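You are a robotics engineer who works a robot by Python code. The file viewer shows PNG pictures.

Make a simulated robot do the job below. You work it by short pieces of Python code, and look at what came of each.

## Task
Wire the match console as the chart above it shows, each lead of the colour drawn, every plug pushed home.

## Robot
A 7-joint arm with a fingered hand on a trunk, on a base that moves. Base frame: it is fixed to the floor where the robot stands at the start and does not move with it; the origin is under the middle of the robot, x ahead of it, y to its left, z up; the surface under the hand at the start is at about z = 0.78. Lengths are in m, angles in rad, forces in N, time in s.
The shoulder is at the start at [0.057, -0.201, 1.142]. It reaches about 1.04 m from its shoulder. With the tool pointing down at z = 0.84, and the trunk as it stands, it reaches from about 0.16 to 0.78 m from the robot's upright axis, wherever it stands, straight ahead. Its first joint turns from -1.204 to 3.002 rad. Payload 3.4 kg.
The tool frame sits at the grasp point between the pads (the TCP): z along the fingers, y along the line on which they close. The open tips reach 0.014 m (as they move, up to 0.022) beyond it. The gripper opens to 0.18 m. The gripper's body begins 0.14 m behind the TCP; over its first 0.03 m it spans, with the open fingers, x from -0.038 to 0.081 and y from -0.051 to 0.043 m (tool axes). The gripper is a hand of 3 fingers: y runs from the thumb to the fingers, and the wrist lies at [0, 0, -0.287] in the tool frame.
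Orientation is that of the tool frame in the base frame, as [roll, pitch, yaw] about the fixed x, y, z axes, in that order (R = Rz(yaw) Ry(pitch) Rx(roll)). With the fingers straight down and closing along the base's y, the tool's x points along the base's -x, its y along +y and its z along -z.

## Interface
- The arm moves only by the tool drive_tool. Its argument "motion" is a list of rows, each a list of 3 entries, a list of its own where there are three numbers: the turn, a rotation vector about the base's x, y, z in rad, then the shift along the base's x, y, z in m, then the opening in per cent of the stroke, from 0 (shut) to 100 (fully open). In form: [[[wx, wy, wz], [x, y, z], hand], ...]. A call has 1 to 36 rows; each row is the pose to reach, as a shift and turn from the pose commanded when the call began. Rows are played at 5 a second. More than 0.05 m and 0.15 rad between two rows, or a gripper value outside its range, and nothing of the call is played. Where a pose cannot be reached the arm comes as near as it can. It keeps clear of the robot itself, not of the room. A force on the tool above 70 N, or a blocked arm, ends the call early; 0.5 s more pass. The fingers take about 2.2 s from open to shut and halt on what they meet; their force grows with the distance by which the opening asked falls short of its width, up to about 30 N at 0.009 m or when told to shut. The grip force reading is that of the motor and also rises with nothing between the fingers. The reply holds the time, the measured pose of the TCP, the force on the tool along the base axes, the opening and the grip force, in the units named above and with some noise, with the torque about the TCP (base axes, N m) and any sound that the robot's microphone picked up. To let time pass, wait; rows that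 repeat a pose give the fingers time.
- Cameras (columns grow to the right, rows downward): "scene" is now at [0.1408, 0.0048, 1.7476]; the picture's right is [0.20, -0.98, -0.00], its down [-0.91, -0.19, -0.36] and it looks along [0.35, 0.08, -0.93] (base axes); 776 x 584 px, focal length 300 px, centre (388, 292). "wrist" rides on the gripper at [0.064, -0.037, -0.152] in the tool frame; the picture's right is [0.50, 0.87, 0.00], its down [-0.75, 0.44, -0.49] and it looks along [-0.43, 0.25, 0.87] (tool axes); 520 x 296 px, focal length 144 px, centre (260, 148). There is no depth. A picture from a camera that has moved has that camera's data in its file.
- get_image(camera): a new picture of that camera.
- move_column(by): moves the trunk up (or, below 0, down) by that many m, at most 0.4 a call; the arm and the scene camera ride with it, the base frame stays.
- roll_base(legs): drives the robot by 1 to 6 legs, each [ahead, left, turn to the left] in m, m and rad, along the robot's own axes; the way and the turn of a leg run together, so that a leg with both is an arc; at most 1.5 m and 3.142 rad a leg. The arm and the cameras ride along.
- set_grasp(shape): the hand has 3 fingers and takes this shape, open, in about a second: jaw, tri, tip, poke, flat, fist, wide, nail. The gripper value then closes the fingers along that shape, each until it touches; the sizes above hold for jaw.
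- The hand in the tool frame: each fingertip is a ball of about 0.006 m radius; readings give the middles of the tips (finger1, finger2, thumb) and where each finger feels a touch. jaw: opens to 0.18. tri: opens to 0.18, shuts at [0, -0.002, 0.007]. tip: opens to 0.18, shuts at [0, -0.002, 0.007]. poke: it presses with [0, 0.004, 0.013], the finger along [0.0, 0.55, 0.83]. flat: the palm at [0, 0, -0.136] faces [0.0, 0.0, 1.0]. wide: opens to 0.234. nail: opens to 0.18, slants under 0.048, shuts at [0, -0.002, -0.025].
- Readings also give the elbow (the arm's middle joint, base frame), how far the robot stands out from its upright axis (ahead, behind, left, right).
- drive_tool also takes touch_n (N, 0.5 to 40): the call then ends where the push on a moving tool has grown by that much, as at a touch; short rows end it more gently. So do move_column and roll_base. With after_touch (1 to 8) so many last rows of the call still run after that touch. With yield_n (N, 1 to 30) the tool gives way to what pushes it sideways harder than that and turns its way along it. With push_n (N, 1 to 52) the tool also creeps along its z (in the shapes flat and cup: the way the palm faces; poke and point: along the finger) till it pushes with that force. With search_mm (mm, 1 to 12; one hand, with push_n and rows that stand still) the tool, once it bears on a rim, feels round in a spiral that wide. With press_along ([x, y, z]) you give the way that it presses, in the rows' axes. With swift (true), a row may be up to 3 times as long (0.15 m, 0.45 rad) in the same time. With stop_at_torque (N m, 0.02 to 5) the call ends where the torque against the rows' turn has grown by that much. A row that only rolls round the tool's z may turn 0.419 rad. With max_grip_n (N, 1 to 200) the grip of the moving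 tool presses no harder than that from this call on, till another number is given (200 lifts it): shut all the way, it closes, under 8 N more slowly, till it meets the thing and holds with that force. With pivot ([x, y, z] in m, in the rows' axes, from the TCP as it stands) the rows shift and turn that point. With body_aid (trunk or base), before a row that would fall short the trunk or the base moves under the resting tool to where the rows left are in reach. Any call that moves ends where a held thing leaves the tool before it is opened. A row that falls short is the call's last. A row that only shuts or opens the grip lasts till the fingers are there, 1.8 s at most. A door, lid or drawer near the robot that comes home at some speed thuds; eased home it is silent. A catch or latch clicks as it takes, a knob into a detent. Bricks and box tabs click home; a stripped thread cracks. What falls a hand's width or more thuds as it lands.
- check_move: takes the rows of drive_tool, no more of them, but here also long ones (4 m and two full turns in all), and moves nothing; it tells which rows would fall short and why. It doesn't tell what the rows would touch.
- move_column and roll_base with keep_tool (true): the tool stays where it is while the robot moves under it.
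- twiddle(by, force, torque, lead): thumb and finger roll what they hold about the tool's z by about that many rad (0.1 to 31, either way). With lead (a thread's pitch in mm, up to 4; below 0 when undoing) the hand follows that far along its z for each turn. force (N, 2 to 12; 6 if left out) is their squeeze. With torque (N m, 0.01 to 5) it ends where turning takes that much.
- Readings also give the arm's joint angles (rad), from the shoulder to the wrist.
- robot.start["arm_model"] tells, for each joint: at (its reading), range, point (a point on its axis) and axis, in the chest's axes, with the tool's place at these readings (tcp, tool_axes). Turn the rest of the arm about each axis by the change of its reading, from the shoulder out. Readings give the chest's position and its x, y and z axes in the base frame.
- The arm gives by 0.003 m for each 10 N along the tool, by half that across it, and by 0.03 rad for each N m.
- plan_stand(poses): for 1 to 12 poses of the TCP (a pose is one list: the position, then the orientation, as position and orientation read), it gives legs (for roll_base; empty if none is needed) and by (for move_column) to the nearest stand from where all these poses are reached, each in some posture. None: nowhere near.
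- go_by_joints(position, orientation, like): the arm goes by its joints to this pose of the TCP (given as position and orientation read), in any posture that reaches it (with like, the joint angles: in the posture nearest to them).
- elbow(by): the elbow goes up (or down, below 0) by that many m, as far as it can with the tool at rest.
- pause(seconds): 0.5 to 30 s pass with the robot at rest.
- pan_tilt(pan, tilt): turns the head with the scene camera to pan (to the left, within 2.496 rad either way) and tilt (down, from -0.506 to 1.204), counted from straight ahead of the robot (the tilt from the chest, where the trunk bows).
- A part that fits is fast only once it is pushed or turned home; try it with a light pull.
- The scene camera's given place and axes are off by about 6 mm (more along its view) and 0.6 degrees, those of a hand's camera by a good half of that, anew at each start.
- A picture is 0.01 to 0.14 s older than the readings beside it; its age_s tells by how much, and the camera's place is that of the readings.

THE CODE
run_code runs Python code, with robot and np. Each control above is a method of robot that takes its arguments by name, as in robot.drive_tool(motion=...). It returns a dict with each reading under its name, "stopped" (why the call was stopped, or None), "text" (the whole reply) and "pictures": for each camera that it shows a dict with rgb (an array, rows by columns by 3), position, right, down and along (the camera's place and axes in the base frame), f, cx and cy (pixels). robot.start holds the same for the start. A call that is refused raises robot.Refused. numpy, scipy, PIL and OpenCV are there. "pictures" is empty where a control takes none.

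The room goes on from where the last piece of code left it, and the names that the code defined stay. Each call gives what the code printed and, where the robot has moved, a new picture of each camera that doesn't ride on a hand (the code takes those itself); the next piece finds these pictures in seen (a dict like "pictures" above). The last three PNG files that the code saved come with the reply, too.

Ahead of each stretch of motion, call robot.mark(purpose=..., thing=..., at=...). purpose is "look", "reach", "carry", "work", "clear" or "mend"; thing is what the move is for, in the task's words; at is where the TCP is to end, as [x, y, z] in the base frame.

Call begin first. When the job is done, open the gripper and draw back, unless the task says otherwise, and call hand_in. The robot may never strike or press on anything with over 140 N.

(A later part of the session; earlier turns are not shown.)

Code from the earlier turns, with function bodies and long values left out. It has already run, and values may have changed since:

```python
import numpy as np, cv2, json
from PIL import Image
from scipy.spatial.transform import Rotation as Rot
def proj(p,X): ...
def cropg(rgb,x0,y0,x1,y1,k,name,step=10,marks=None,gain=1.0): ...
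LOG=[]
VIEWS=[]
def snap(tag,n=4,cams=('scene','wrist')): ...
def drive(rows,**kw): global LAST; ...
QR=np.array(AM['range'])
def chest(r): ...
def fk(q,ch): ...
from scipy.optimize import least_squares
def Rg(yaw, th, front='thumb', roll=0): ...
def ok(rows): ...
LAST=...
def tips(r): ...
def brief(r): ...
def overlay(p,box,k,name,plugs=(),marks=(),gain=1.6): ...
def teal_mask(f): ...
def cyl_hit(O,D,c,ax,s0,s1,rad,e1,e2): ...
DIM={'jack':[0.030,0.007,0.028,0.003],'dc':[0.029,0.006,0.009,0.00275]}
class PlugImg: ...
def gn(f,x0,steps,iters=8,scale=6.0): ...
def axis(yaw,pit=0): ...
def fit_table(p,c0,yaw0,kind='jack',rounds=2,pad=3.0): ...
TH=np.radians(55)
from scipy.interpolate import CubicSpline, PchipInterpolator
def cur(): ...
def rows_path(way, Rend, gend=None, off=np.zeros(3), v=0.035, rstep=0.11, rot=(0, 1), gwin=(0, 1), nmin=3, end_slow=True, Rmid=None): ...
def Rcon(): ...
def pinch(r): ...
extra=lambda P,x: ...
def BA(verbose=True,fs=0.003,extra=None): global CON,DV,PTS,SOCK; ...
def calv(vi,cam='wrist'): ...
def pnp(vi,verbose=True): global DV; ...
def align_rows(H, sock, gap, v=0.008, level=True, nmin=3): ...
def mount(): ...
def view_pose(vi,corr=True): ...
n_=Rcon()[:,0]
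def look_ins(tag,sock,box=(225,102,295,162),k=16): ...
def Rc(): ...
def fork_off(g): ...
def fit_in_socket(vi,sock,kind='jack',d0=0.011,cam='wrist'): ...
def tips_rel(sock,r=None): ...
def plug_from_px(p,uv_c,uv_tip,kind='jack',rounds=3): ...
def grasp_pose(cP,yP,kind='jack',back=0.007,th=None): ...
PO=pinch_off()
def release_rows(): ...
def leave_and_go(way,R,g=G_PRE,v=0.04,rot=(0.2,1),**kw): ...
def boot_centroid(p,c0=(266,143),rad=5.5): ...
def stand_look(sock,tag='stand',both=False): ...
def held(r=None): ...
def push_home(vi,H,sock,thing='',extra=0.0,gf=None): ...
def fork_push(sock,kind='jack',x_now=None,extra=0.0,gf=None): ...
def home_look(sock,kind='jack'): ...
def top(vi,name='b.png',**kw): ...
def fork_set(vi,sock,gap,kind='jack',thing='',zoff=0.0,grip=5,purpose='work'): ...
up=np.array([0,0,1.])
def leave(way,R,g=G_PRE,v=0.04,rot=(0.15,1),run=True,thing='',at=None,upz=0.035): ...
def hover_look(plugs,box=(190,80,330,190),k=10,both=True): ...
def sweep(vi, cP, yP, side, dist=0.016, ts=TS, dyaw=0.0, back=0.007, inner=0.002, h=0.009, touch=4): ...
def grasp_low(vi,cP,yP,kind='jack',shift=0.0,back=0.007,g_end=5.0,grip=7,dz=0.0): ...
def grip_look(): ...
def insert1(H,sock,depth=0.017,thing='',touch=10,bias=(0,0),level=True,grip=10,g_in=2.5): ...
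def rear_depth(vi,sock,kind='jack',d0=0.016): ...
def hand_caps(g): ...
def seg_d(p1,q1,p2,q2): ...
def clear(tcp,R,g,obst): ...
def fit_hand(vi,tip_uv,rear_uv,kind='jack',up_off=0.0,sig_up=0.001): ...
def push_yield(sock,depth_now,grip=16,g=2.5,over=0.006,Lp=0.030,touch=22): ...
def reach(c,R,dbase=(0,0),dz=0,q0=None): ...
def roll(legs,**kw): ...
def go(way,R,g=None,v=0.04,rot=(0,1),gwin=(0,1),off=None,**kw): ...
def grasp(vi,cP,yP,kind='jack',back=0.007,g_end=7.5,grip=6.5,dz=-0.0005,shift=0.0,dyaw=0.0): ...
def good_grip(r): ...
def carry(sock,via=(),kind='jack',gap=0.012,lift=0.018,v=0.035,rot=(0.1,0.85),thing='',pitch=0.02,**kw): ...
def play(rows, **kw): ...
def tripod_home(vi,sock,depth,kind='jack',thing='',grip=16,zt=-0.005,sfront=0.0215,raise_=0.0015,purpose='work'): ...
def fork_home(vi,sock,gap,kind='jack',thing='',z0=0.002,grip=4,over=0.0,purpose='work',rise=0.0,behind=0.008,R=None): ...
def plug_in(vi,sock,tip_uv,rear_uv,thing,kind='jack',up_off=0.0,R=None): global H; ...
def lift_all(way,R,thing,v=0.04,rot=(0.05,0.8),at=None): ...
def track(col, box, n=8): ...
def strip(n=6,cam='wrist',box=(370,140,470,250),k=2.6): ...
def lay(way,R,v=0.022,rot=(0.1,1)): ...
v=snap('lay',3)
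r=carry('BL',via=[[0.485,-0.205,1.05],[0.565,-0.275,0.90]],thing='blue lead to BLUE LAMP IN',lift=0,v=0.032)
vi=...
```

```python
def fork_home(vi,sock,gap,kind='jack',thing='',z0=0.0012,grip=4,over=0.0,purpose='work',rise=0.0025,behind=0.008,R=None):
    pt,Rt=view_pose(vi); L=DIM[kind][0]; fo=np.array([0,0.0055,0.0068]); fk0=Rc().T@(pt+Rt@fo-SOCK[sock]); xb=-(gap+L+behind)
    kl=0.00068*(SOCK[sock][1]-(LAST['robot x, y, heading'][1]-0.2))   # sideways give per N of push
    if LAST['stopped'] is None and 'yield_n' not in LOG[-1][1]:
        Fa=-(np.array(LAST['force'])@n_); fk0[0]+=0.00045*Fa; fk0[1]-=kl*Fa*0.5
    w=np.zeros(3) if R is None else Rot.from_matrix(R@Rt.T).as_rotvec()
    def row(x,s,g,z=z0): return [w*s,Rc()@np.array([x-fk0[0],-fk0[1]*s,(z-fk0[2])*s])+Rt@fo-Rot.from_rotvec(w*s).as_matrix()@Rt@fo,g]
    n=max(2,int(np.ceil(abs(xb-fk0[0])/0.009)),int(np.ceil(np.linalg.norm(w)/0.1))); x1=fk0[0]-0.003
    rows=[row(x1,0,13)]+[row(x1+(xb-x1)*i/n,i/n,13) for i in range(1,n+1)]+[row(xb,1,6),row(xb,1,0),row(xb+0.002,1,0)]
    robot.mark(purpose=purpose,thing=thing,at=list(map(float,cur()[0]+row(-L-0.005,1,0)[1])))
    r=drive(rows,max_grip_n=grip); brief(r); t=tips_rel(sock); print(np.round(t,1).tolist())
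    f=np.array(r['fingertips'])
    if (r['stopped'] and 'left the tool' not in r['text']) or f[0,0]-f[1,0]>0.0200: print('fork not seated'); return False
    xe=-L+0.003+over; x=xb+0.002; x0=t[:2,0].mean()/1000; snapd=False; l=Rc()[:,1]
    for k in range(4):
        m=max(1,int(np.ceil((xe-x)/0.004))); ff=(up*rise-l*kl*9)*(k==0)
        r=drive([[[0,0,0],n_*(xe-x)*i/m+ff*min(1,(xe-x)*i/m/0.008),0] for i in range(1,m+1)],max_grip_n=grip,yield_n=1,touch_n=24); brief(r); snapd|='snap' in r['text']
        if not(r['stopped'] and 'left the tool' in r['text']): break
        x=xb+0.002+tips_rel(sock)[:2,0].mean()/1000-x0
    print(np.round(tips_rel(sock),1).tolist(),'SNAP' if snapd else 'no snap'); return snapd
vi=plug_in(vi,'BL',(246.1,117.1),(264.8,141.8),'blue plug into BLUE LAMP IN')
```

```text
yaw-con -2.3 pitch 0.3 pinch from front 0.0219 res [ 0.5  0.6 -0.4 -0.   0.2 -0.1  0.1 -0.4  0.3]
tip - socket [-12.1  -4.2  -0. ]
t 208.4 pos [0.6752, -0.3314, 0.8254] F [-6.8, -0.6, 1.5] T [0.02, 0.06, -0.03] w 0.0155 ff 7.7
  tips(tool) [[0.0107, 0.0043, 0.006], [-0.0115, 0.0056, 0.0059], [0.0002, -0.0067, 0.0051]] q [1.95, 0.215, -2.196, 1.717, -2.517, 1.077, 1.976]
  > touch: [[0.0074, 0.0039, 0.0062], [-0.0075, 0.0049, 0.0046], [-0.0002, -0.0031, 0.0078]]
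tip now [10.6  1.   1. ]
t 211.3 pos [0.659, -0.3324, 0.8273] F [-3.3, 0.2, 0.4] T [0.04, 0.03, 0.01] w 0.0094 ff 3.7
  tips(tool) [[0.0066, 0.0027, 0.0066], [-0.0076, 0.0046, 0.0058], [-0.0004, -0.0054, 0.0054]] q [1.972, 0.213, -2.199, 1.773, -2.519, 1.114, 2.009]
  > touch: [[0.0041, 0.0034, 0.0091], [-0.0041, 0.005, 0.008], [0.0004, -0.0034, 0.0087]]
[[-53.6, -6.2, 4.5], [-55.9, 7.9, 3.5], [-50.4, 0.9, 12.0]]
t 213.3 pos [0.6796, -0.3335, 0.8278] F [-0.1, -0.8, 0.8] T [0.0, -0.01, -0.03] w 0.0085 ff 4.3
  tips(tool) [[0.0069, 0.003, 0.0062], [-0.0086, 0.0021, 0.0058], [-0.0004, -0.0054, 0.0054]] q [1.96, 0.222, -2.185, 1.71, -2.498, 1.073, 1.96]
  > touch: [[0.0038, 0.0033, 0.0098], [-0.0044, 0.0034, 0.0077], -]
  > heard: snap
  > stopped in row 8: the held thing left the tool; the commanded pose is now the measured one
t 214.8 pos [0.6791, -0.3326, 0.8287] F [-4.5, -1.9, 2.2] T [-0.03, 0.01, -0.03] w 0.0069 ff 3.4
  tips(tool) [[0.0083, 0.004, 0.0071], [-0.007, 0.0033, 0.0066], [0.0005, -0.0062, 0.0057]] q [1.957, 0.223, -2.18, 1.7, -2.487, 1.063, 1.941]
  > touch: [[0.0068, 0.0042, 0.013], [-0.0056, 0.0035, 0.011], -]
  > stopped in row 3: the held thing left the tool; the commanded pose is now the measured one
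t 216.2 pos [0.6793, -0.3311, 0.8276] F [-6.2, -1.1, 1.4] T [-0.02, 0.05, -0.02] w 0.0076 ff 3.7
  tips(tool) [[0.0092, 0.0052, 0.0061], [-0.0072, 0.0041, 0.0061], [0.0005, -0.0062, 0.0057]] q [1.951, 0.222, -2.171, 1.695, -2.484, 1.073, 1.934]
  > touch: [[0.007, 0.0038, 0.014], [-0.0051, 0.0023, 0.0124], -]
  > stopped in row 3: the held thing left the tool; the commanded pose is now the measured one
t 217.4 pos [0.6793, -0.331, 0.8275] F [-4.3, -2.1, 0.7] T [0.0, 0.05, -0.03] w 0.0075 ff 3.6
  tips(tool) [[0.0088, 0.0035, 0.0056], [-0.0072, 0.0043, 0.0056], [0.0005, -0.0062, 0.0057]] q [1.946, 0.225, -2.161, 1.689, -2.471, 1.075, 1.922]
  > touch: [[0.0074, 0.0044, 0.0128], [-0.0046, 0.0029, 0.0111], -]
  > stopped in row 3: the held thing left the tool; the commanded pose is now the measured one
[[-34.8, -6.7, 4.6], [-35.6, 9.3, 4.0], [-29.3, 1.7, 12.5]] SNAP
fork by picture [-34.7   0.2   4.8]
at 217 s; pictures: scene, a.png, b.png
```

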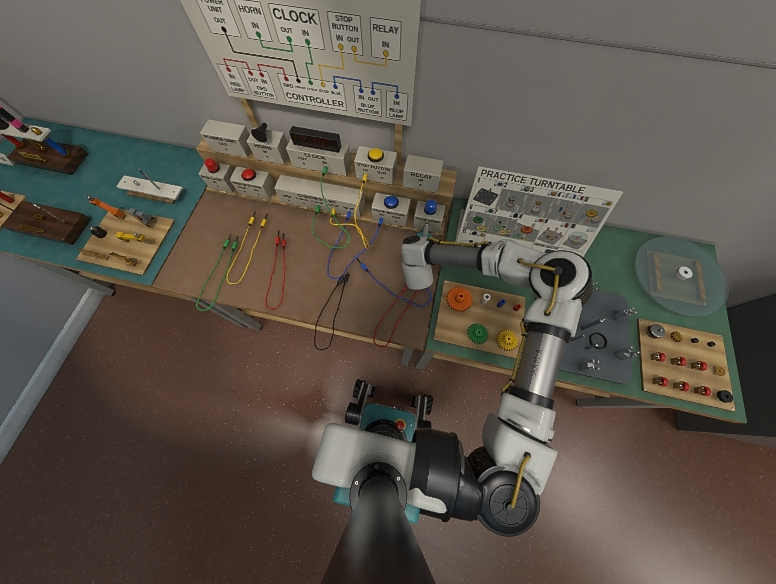

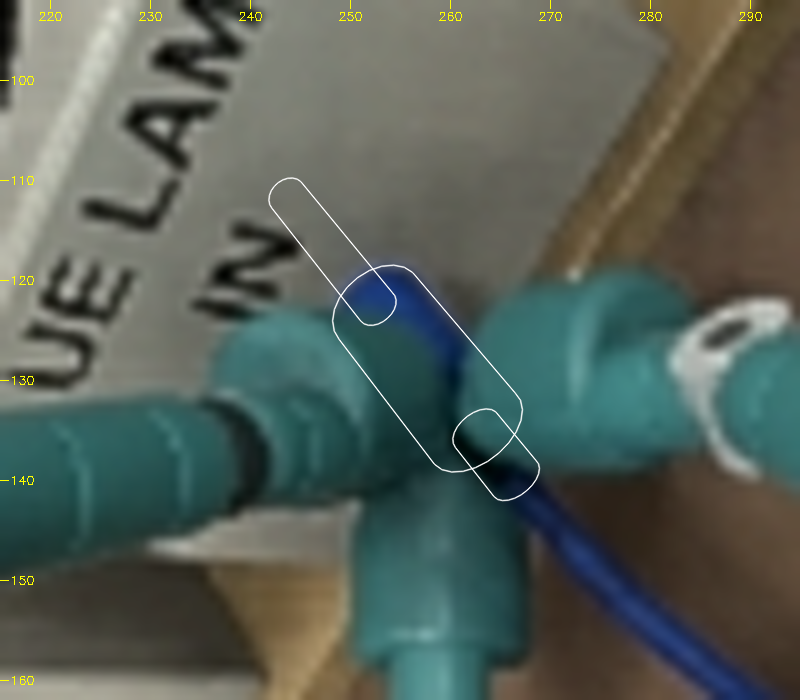

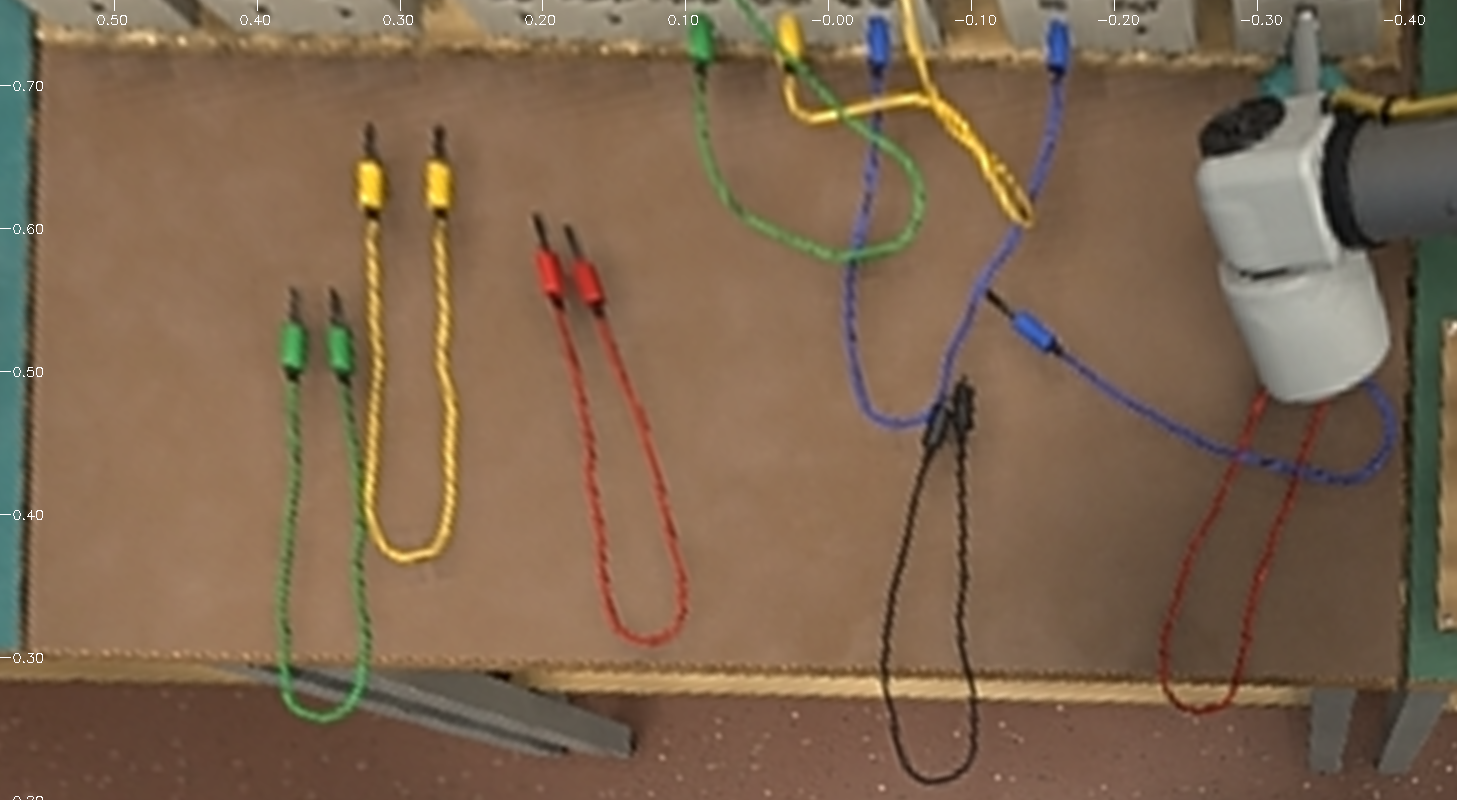

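```python
def fork_home(vi,sock,gap,kind='jack',thing='',z0=0.0012,grip=4,over=0.0,purpose='work',rise=0.0025,behind=0.008,R=None):
    pt,Rt=view_pose(vi); L=DIM[kind][0]; fo=np.array([0,0.0055,0.0068]); fk0=Rc().T@(pt+Rt@fo-SOCK[sock]); xb=-(gap+L+behind)
    kl=0.00068*(SOCK[sock][1]-(LAST['robot x, y, heading'][1]-0.2))   # sideways give per N of push
    if LAST['stopped'] is None and 'yield_n' not in LOG[-1][1]:
        Fa=-(np.array(LAST['force'])@n_); fk0[0]+=0.00045*Fa; fk0[1]-=kl*Fa*0.5
    w=np.zeros(3) if R is None else Rot.from_matrix(R@Rt.T).as_rotvec()
    def row(x,s,g,z=z0): return [w*s,Rc()@np.array([x-fk0[0],-fk0[1]*s,(z-fk0[2])*s])+Rt@fo-Rot.from_rotvec(w*s).as_matrix()@Rt@fo,g]
    n=max(2,int(np.ceil(abs(xb-fk0[0])/0.009)),int(np.ceil(np.linalg.norm(w)/0.1))); x1=fk0[0]-0.003
    rows=[row(x1,0,13)]+[row(x1+(xb-x1)*i/n,i/n,13) for i in range(1,n+1)]+[row(xb,1,6),row(xb,1,0),row(xb+0.002,1,0)]
    robot.mark(purpose=purpose,thing=thing,at=list(map(float,cur()[0]+row(-L-0.005,1,0)[1])))
    r=drive(rows,max_grip_n=grip); brief(r); t=tips_rel(sock); print(np.round(t,1).tolist())
    f=np.array(r['fingertips'])
    if (r['stopped'] and 'left the tool' not in r['text']) or f[0,0]-f[1,0]>0.0200: print('fork not seated'); return False
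    xe=-L+0.003+over; x=xb+0.002; x0=t[:2,0].mean()/1000; snapd=False; l=Rc()[:,1]
    for k in range(4):
        m=max(1,int(np.ceil((xe-x)/0.004))); ff=(up*rise-l*kl*9)*(k==0)
        r=drive([[[0,0,0],n_*(xe-x)*i/m+ff*min(1,(xe-x)*i/m/0.008),0] for i in range(1,m+1)],max_grip_n=grip,yield_n=1,touch_n=24); brief(r); snapd|='snap' in r['text']
        if snapd or not(r['stopped'] and 'left the tool' in r['text']): break
        x=xb+0.002+tips_rel(sock)[:2,0].mean()/1000-x0
    print(np.round(tips_rel(sock),1).tolist(),'SNAP' if snapd else 'no snap'); return snapd
ps=calv(vi,'scene')
cS,yS,e=fit_table(ps,np.array([0.528,-0.143,0.7867]),np.radians(50),rounds=3); print(cS,np.degrees(yS),e)
u,v_=proj(ps,cS); overlay(ps,(int(u)-30,int(v_)-25,int(u)+30,int(v_)+25),14,'a.png',[(cS,axis(yS),'jack')])
q0=np.array(LAST['joint angles'])
for y in (20,30,40,50):
    print(y,reach(cS-0.007*axis(yS),Rg(np.radians(y),TH),q0=q0))
```

```text
[ 0.5278 -0.1446  0.7867] 50.21011492670432 5.795426790869712
20 ([1.66, 0.09, -1.89, 1.89, -2.71, 1.32, 1.76], np.float64(0.0), 'margin', np.float64(0.15), 'elbow', [0.38, -0.54, 1.12])
30 ([1.51, 0.27, -1.74, 1.95, -2.78, 1.17, 1.46], np.float64(0.0), 'margin', np.float64(0.08), 'elbow', [0.37, -0.61, 1.07])
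40 ([1.17, 0.41, -1.38, 1.94, -2.73, 1.02, 0.9], np.float64(0.0), 'margin', np.float64(0.13), 'elbow', [0.32, -0.66, 0.97])
50 ([1.0, 0.45, -1.17, 1.87, -2.52, 0.89, 0.44], np.float64(0.0), 'margin', np.float64(0.35), 'elbow', [0.28, -0.68, 0.93])
at 217 s; pictures: a.png
```

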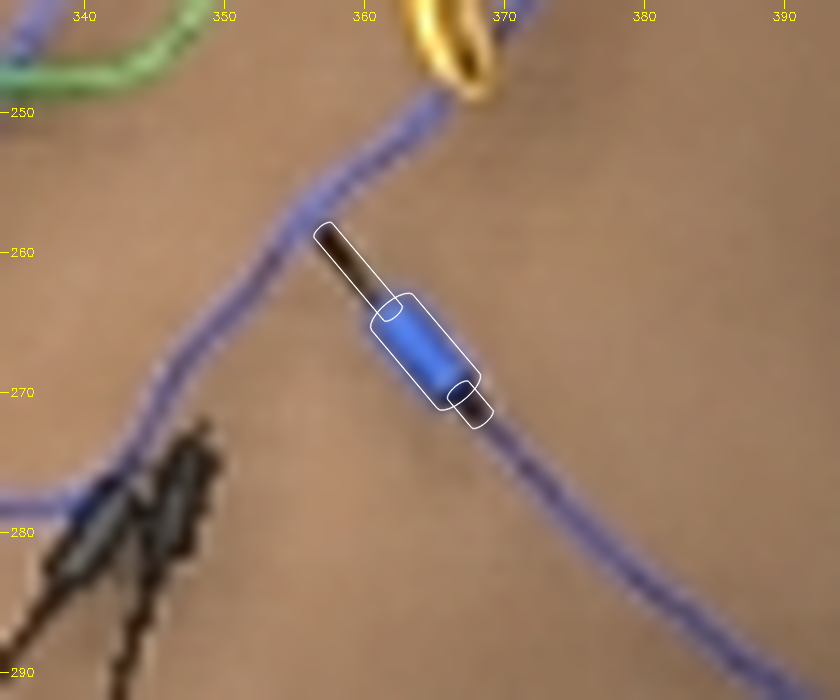

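```python
def ik_el(c,R,ez,dbase=(0,0),dz=0,q0=None,dth=0):
    ch=chest(LAST); b=np.array(LAST['robot x, y, heading'][:2]+[0]); Rz=Rot.from_euler('z',dth).as_matrix()
    ch=(b+Rz@(ch[0]-b)+[dbase[0],dbase[1],dz],Rz@ch[1]); pt=np.array(c)-R@PO
    def f(q):
        o=fk(q,ch); return np.r_[(o[0]-pt)*10,Rot.from_matrix(o[1]@R.T).as_rotvec()*3,(o[2][3][2]-ez)*3]
    s=least_squares(f,np.array(LAST['joint angles']) if q0 is None else q0); q=s.x
    return np.round(q,2).tolist(),round(float(np.linalg.norm(s.fun)),3),round(float(np.minimum(q-QR[:,0],QR[:,1]-q).min()),2),np.round(fk(q,ch)[2][3],2).tolist()
c=cS-0.007*axis(yS)
for db in [(0,0),(-0.1,0),(0,-0.12),(0,0.12)]:
  for y in (35,45):
    for ez in (1.0,1.07,1.15,1.22): print(db,y,ez,ik_el(c,Rg(np.radians(y),TH),ez,db))
```

```text
(0, 0) 35 1.0 ([1.28, 0.37, -1.5, 1.95, -2.79, 1.11, 1.12], 0.0, 0.07, [0.34, -0.64, 1.0])
(0, 0) 35 1.07 ([1.5, 0.32, -1.73, 1.95, -2.76, 1.06, 1.36], 0.0, 0.1, [0.36, -0.63, 1.07])
(0, 0) 35 1.15 ([1.73, 0.21, -1.97, 1.95, -2.75, 1.0, 1.66], 0.0, 0.11, [0.38, -0.59, 1.15])
(0, 0) 35 1.22 ([1.93, 0.06, -2.17, 1.95, -2.76, 0.95, 1.96], 0.0, 0.1, [0.38, -0.53, 1.22])
(0, 0) 45 1.0 ([1.26, 0.45, -1.47, 1.91, -2.64, 0.89, 0.88], 0.0, 0.22, [0.33, -0.67, 1.0])
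(0, 0) 45 1.07 ([1.49, 0.41, -1.71, 1.92, -2.68, 0.83, 1.15], 0.0, 0.19, [0.35, -0.66, 1.07])
(0, 0) 45 1.15 ([1.73, 0.31, -1.97, 1.93, -2.75, 0.77, 1.5], 0.0, 0.12, [0.37, -0.62, 1.15])
(0, 0) 45 1.22 ([1.93, 0.15, -2.19, 1.95, -2.85, 0.74, 1.86], 0.0, 0.01, [0.38, -0.57, 1.22])
(-0.1, 0) 35 1.0 ([1.28, 0.33, -1.41, 1.65, -2.65, 0.9, 0.89], 0.0, 0.21, [0.24, -0.63, 1.0])
(-0.1, 0) 35 1.07 ([1.5, 0.31, -1.67, 1.64, -2.63, 0.82, 1.15], 0.0, 0.24, [0.27, -0.62, 1.07])
(-0.1, 0) 35 1.15 ([1.73, 0.21, -1.97, 1.64, -2.64, 0.73, 1.48], 0.0, 0.23, [0.28, -0.59, 1.15])
(-0.1, 0) 35 1.22 ([1.93, 0.05, -2.22, 1.66, -2.7, 0.66, 1.86], 0.0, 0.17, [0.28, -0.53, 1.22])
(-0.1, 0) 45 1.0 ([1.27, 0.39, -1.39, 1.58, -2.42, 0.7, 0.57], 0.0, 0.45, [0.23, -0.65, 1.0])
(-0.1, 0) 45 1.07 ([1.49, 0.37, -1.68, 1.58, -2.43, 0.59, 0.85], 0.0, 0.43, [0.26, -0.65, 1.07])
(-0.1, 0) 45 1.15 ([1.73, 0.28, -1.98, 1.6, -2.55, 0.49, 1.26], 0.0, 0.32, [0.28, -0.61, 1.15])
(-0.1, 0) 45 1.22 ([1.94, 0.12, -2.24, 1.64, -2.78, 0.45, 1.8], 0.0, 0.08, [0.28, -0.56, 1.22])
(0, -0.12) 35 1.0 ([1.3, 0.05, -1.52, 1.69, -2.81, 1.15, 1.16], 0.0, 0.05, [0.36, -0.64, 1.0])
(0, -0.12) 35 1.07 ([1.51, 0.0, -1.73, 1.67, -2.72, 1.09, 1.39], 0.0, 0.14, [0.38, -0.63, 1.07])
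(0, -0.12) 35 1.15 ([1.73, -0.1, -1.95, 1.65, -2.64, 0.99, 1.67], 0.0, 0.22, [0.38, -0.59, 1.15])
(0, -0.12) 35 1.22 ([1.94, -0.25, -2.16, 1.64, -2.58, 0.89, 1.96], 0.0, 0.15, [0.36, -0.53, 1.22])
(0, -0.12) 45 1.0 ([1.3, 0.13, -1.5, 1.68, -2.69, 0.95, 0.96], 0.0, 0.17, [0.35, -0.68, 1.0])
(0, -0.12) 45 1.07 ([1.5, 0.09, -1.72, 1.67, -2.66, 0.88, 1.21], 0.0, 0.2, [0.38, -0.66, 1.07])
(0, -0.12) 45 1.15 ([1.73, -0.01, -1.95, 1.67, -2.65, 0.79, 1.53], 0.0, 0.21, [0.38, -0.62, 1.15])
(0, -0.12) 45 1.22 ([1.94, -0.16, -2.16, 1.68, -2.68, 0.72, 1.88], 0.0, 0.18, [0.37, -0.57, 1.22])
(0, 0.12) 35 1.0 ([1.19, 0.7, -1.4, 2.12, -2.72, 0.97, 0.97], 0.0, 0.14, [0.27, -0.64, 1.0])
(0, 0.12) 35 1.07 ([1.46, 0.67, -1.7, 2.13, -2.77, 0.93, 1.24], 0.0, 0.1, [0.31, -0.63, 1.07])
(0, 0.12) 35 1.15 ([1.74, 0.55, -2.01, 2.14, -2.84, 0.9, 1.57], 0.0, 0.03, [0.34, -0.59, 1.15])
(0, 0.12) 35 1.22 ([1.95, 0.38, -2.25, 2.15, -2.92, 0.89, 1.91], 0.0, -0.06, [0.36, -0.54, 1.22])
(0, 0.12) 45 1.0 ([1.16, 0.77, -1.35, 2.03, -2.5, 0.75, 0.65], 0.0, 0.36, [0.26, -0.66, 1.0])
(0, 0.12) 45 1.07 ([1.45, 0.75, -1.68, 2.05, -2.6, 0.67, 0.95], 0.0, 0.26, [0.29, -0.65, 1.07])
(0, 0.12) 45 1.15 ([1.74, 0.64, -2.01, 2.08, -2.78, 0.63, 1.37], 0.0, 0.08, [0.32, -0.62, 1.15])
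(0, 0.12) 45 1.22 ([1.96, 0.48, -2.27, 2.12, -2.99, 0.65, 1.8], 0.0, -0.13, [0.34, -0.57, 1.22])
at 217 s; pictures: none, as the robot has not moved
```

```python
yH=np.radians(44); cg,_=grasp_pose(cS,yS); Rt=Rg(yH,TH); hov=cg+[0,0,0.026]
r=leave([[0.58,-0.26,0.875],hov+[-0.002,-0.012,0.025],hov],Rt,thing='blue lead, second plug',upz=0.03,rot=(0.12,0.9))
print(LAST['elbow'])
vi,out=hover_look([(cS,yS)]); top(vi)
```

```text
t 221.2 pos [0.523, -0.151, 0.8219] F [0.0, 0.9, -0.8] T [-0.03, -0.01, 0.01] w 0.0282 ff 0.1
  tips(tool) [[0.018, 0.0104, 0.0071], [-0.0175, 0.0106, 0.0091], [0.0, -0.0211, 0.0071]] q [1.88, 0.246, -2.044, 1.965, -2.71, 0.773, 1.628]
[0.3729, -0.6022, 1.2001]
74 wrist {'C_RED': [-0.2, 1.1]}
pnp [ 0.2223  0.0643  0.1468 -0.5014  1.231   0.2254]
[ 0.5275 -0.1444  0.7867] 51.743675227853 8.334430529099626
at 221 s; pictures: scene, a.png, b.png
```

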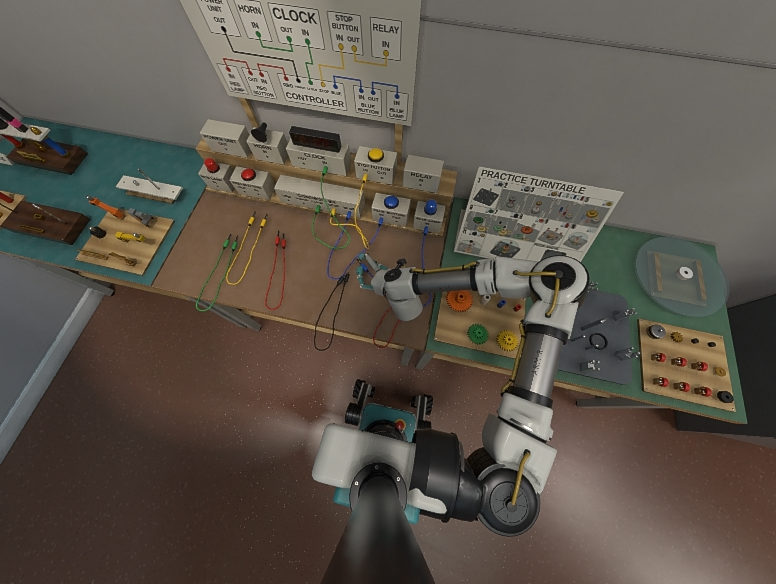

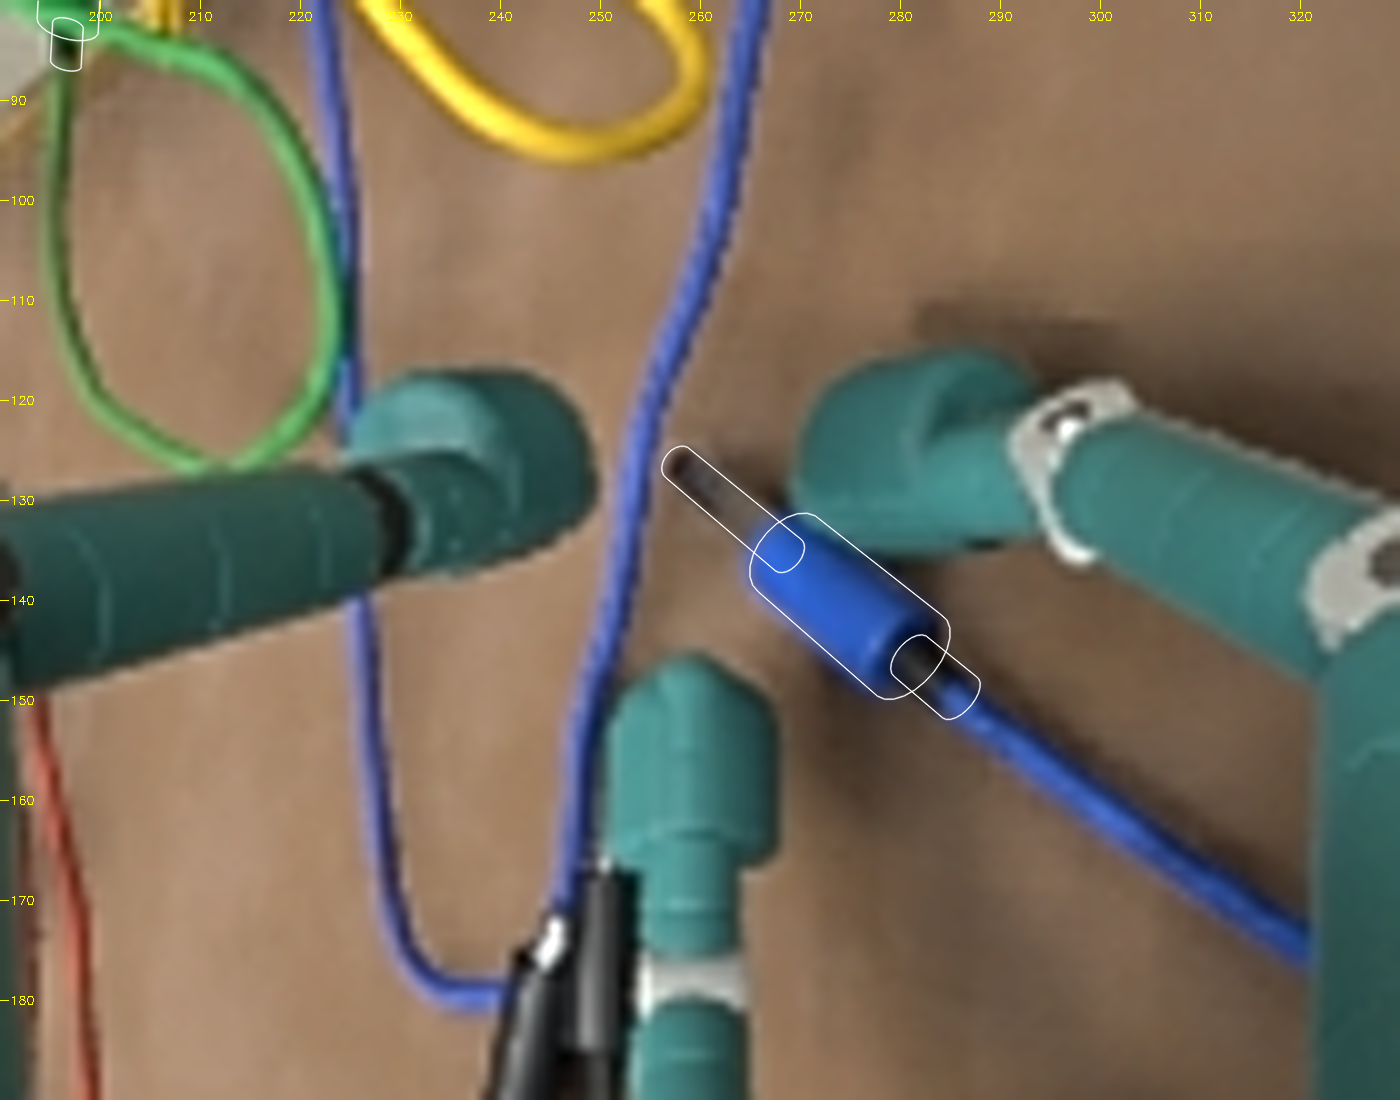

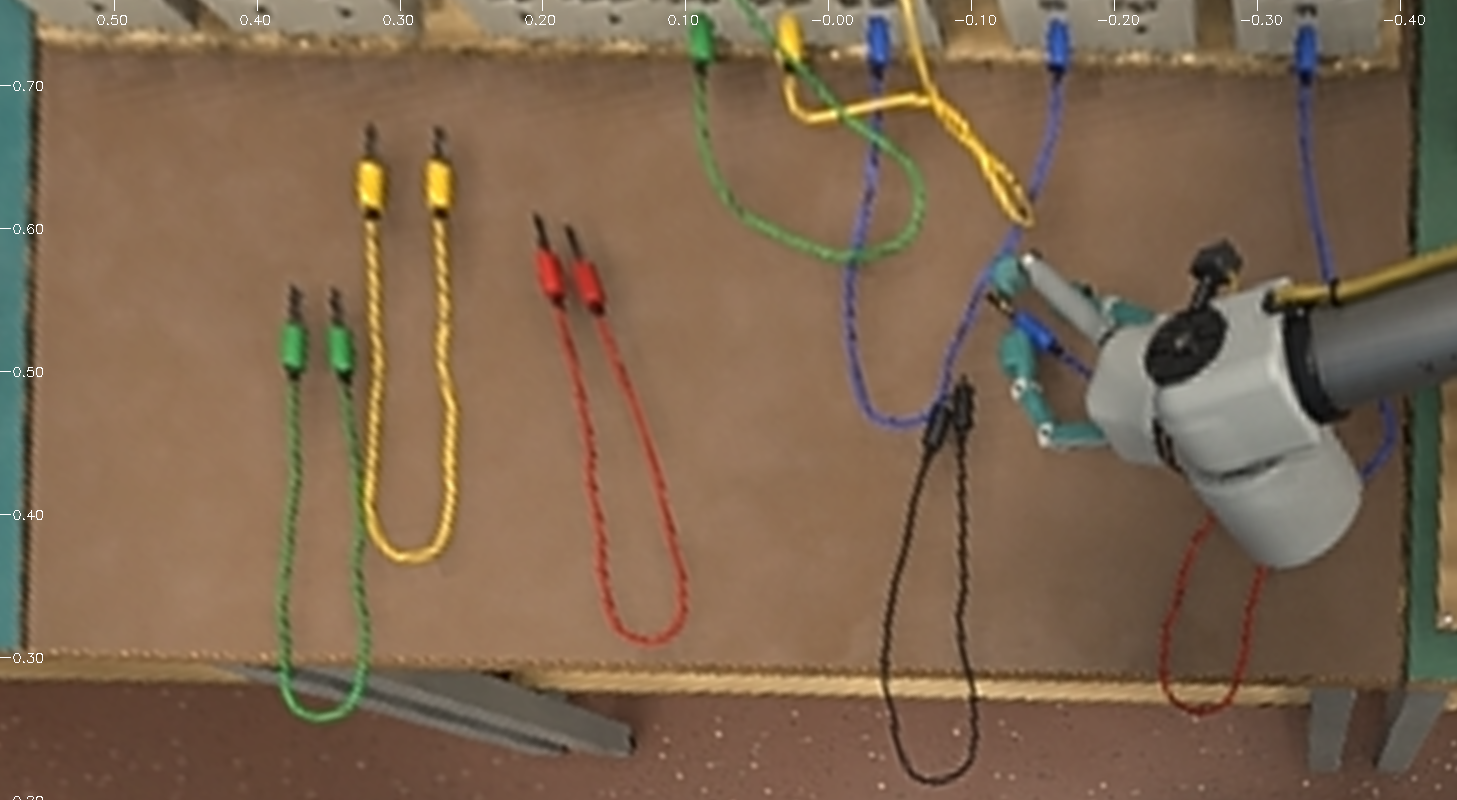

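```python
cP,yP,_=out[0]
r=grasp(vi,cP,yP,g_end=6.8,grip=6.2,dyaw=-0.03); gg=good_grip(r); print(gg)
def carry2(sock,via,yaws,kind='jack',gap=0.012,lift=0.018,v=0.035,thing='',pitch=0.02,rot=(0.03,0.97)):
    # as carry, with the hand's yaw following yaws=[(s,deg),...] on the way
    L,Rb,Lp,Rp=DIM[kind]; Rt=Rg(CON[0],TH+pitch); goal=SOCK[sock]-n_*(0.021+Lp+gap)+[0,0,0.001]
    off=pinch(LAST); p0,R0=cur(); c0=p0+R0@off; z=R0[:,2]; y0=np.arctan2(z[1],z[0]); t0=np.arccos(-z[2])
    f=PchipInterpolator([0]+[s for s,_ in yaws]+[1],[y0]+[np.radians(a) for _,a in yaws]+[CON[0]]); E=Rot.from_matrix(Rg(y0,t0).T@R0).as_rotvec()
    Rm=lambda s: Rg(float(f(s)),t0+(TH+pitch-t0)*s)@Rot.from_rotvec(E*(1-s)).as_matrix()
    way=([c0+[0,0,lift]] if lift else [])+list(via)+[goal-n_*0.012+[0,0,0.004],goal]
    rows=rows_path(way,Rt,off=off,v=v,rot=rot,Rmid=Rm); print('rows',len(rows))
    if not ok(rows): return None
    robot.mark(purpose='carry',thing=thing,at=list(map(float,goal-Rt@off)))
    return play(rows)
if gg:
    r=carry2('BB_OUT',[[0.52,-0.14,0.90],[0.54,-0.135,0.99],[0.585,-0.185,0.915]],[(0.55,-20),(0.85,-14)],thing='blue lead to BLUE BUTTON OUT')
    if r is not None and held(r): vi=stand_look('BB_OUT',both=True); top(vi)
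else: grip_look()
```

```text
t 227.9 pos [0.5217, -0.1533, 0.7984] F [-0.2, 0.0, -0.4] T [0.03, 0.01, -0.02] w 0.0185 ff 6.2
  tips(tool) [[0.011, 0.0031, 0.0055], [-0.0114, 0.0045, 0.0054], [0.0006, -0.0095, 0.0042]] q [1.752, 0.332, -1.984, 1.92, -2.721, 0.661, 1.422]
  > mean force: [-0.21, 0.13, -0.27]
  > touch: [[0.0065, 0.0039, 0.0061], [-0.007, 0.0032, 0.0063], -]
 tips z [13.  11.9 24.1]
  span 0.0224 contact below tip centre 0.0002
True
rows 21
t 233.1 pos [0.6542, -0.2179, 0.8218] F [-0.8, -0.6, -0.3] T [0.02, -0.01, -0.01] w 0.0183 ff 6.6
  tips(tool) [[0.011, 0.0031, 0.0055], [-0.0113, 0.0028, 0.006], [0.0006, -0.0095, 0.0042]] q [1.763, 0.044, -1.939, 1.557, -2.527, 1.309, 1.838]
  > touch: [[0.0074, 0.0046, 0.0062], [-0.0074, 0.0034, 0.0055], -]
75 wrist {'BB_OUT': [0.2, 0.6], 'ST_OUT': [0.6, 0.5]}
pnp [ 0.3629 -0.0272  0.1047 -0.1108  0.3994  1.9811]
at 233 s; pictures: scene, a.png, b.png
```

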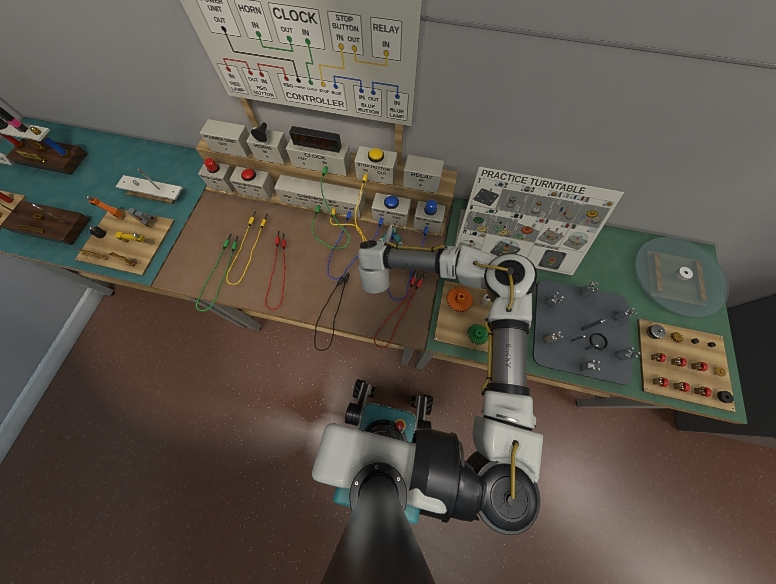

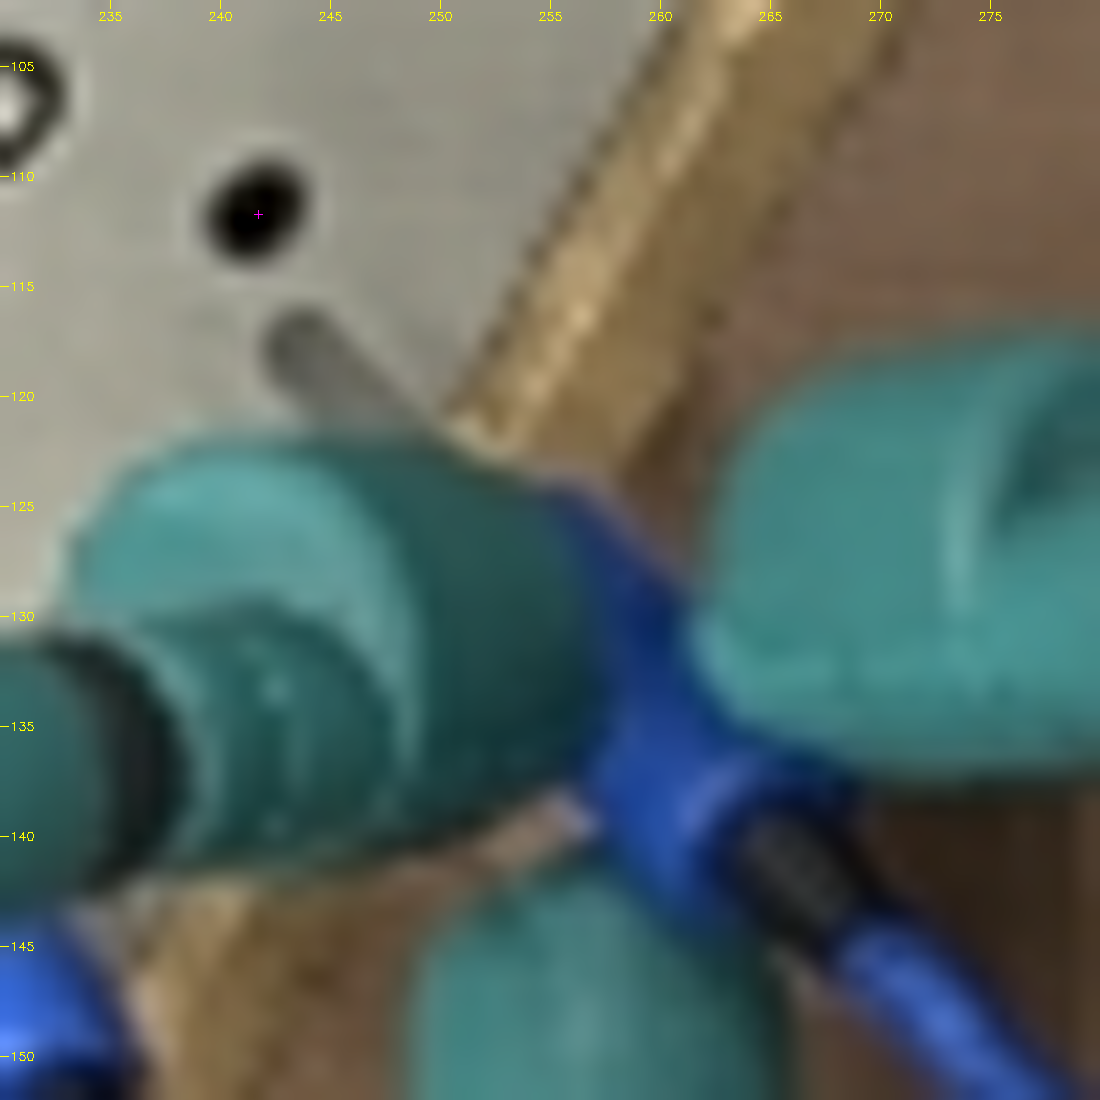

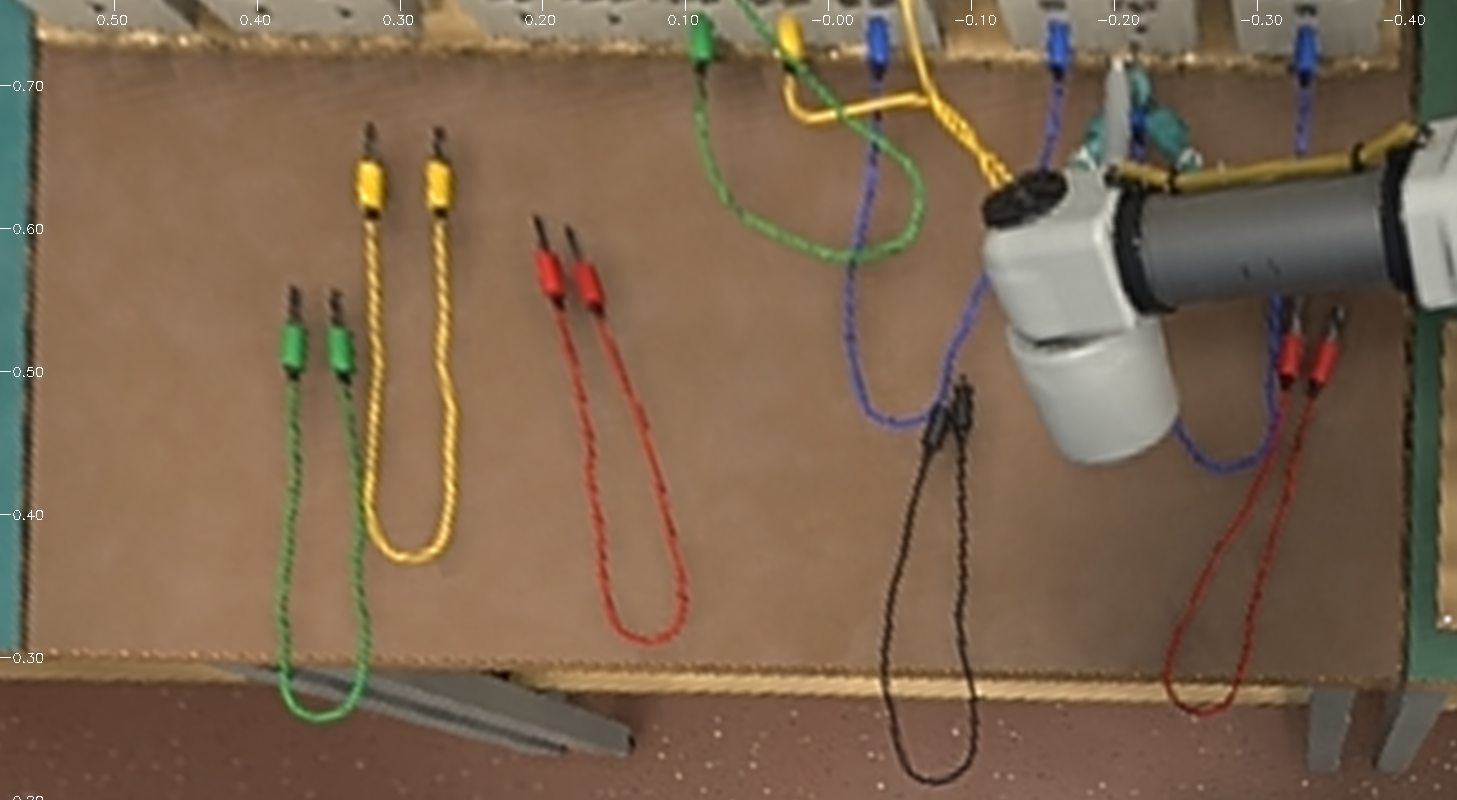

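```python
vi=plug_in(vi,'BB_OUT',(244.0,118.1),(264.7,140.8),'blue plug into BLUE BUTTON OUT')
```

```text
yaw-con 2.0 pitch 2.4 pinch from front 0.0218 res [ 0.6  0.5  0.3  0.1  0.2 -0.   0.  -0.4  0.4]
tip - socket [-9.7  3.5  0.6]
t 235.3 pos [0.6767, -0.22, 0.8244] F [-5.3, -0.1, 0.7] T [0.0, 0.03, 0.02] w 0.0183 ff 8.0
  tips(tool) [[0.011, 0.0031, 0.0055], [-0.0109, 0.0034, 0.0051], [-0.0005, -0.0085, 0.0045]] q [1.759, 0.035, -1.92, 1.449, -2.45, 1.258, 1.763]
  > touch: [[0.0074, 0.0036, 0.0057], [-0.0072, 0.0039, 0.0073], [-0.0003, -0.004, 0.007]]
tip now [12.5 -0.3  0.8]
t 237.8 pos [0.662, -0.2212, 0.8271] F [-0.1, 0.8, 1.2] T [-0.02, 0.01, 0.0] w 0.005 ff 3.9
  tips(tool) [[0.0063, 0.0034, 0.0063], [-0.0059, 0.003, 0.0063], [0.0003, -0.0048, 0.0059]] q [1.765, 0.04, -1.916, 1.497, -2.456, 1.295, 1.789]
  > touch: [[0.0036, 0.0027, 0.0075], -, -]
[[-54.3, -7.3, 3.8], [-53.7, 4.8, 4.2], [-49.6, -1.5, 10.7]]
t 240.2 pos [0.6821, -0.2203, 0.8307] F [-4.9, -0.6, 1.2] T [-0.01, 0.03, 0.02] w 0.0049 ff 4.0
  tips(tool) [[0.0066, 0.0036, 0.0061], [-0.006, 0.0047, 0.0057], [0.0005, -0.0044, 0.0059]] q [1.758, 0.038, -1.908, 1.438, -2.456, 1.255, 1.74]
  > touch: [[0.0047, 0.0032, 0.0108], [-0.0048, 0.0027, 0.0106], -]
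  > heard: snap
  > stopped in row 8: the held thing left the tool; the commanded pose is now the measured one
[[-34.4, -6.3, 7.4], [-35.1, 6.3, 6.8], [-29.7, -0.3, 14.0]] SNAP
fork by picture [-33.6   0.8   6. ]
at 240 s; pictures: scene, a.png, b.png
```

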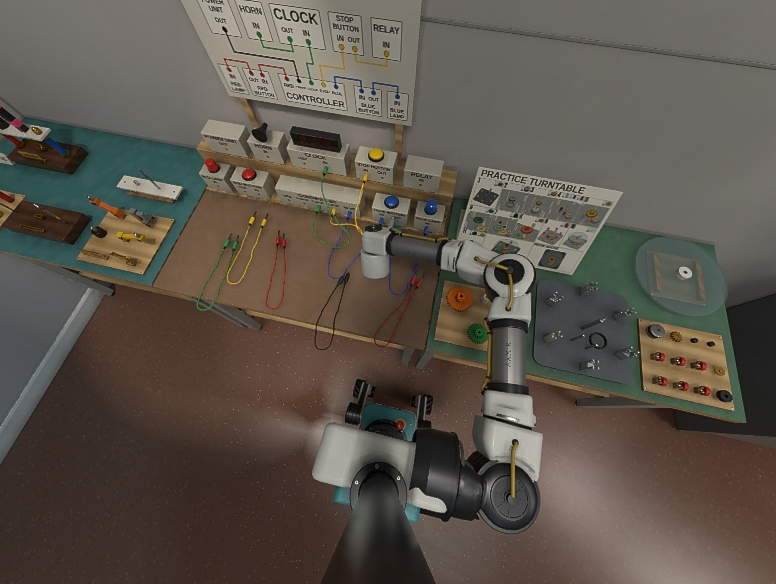

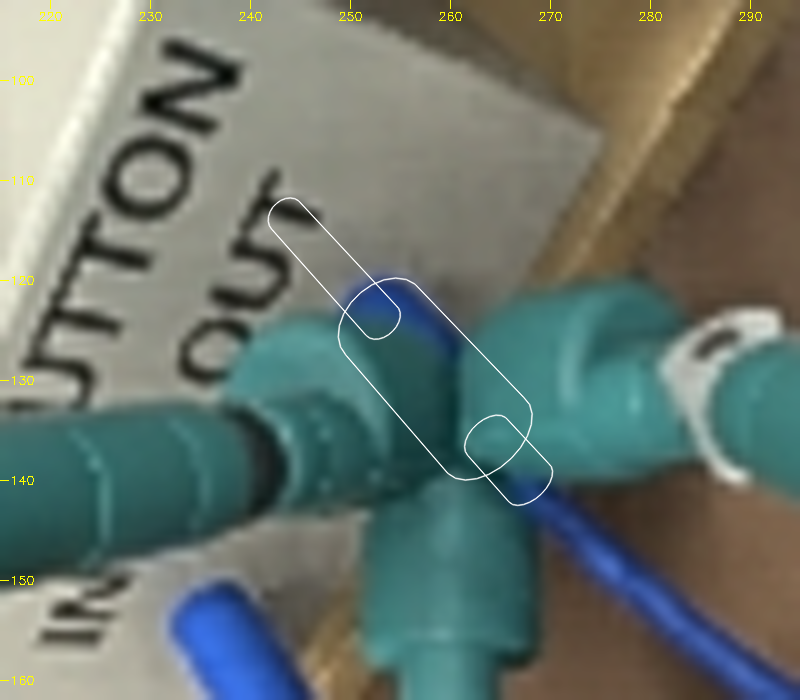

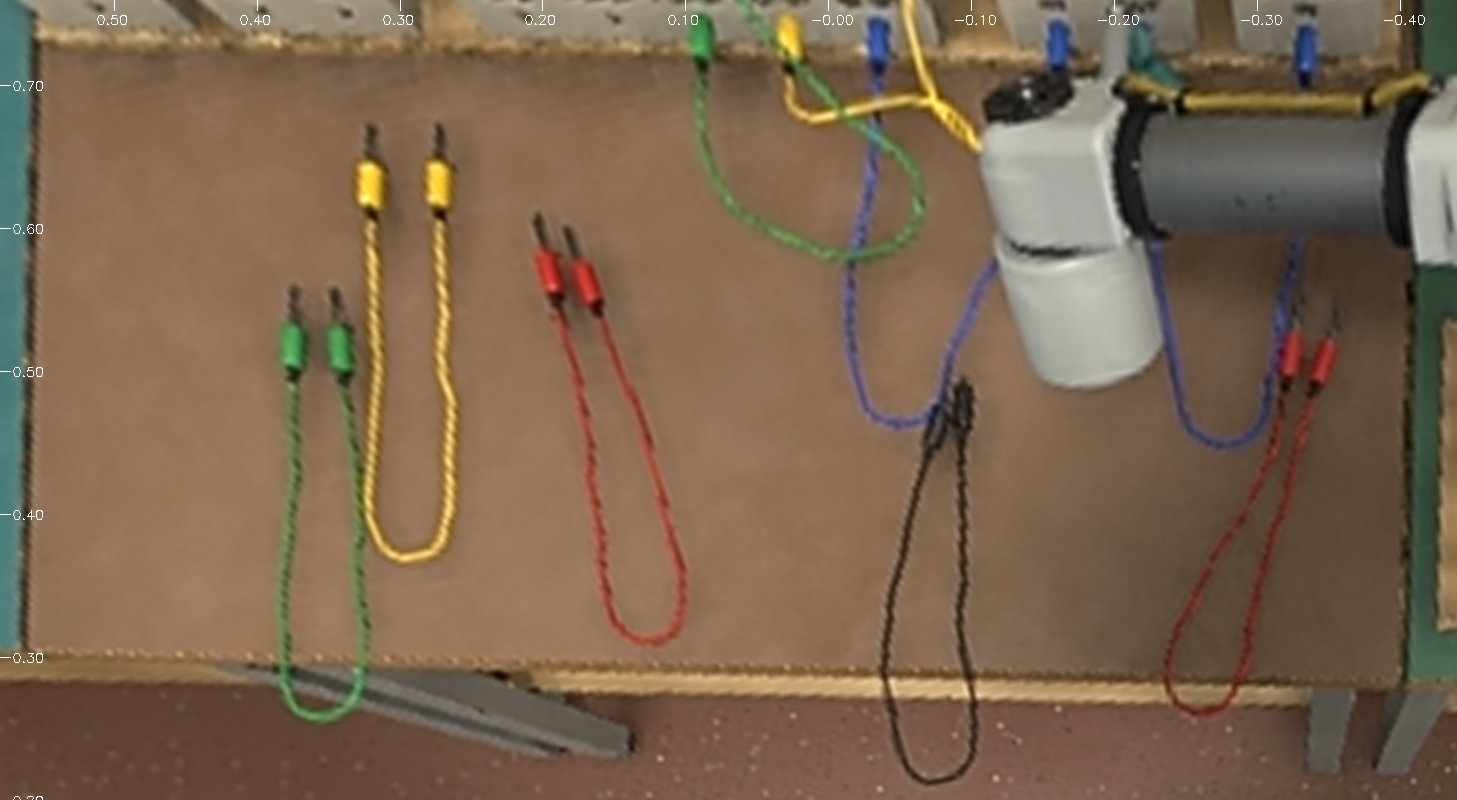

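```python
ps=calv(vi,'scene')
cRa,yRa,e=fit_table(ps,np.array([0.512,-0.323,0.7867]),np.radians(-10),rounds=3); print(cRa,np.degrees(yRa),e)
cRb,yRb,e=fit_table(ps,np.array([0.508,-0.347,0.7867]),np.radians(-18),rounds=3); print(cRb,np.degrees(yRb),e)
overlay(ps,(385,250,505,345),11,'a.png',[(cRa,axis(yRa),'jack'),(cRb,axis(yRb),'jack')],gain=1.4)
pw=calv(70); cropg(pw['rgb'],330,0,520,130,7,'c.png',gain=1.4)
```

```text
[ 0.5092 -0.3225  0.7867] -7.598955614626419 6.017992942030254
[ 0.5047 -0.3447  0.7867] -18.48347589598457 4.587493586330465
at 240 s; pictures: a.png, c.png
```

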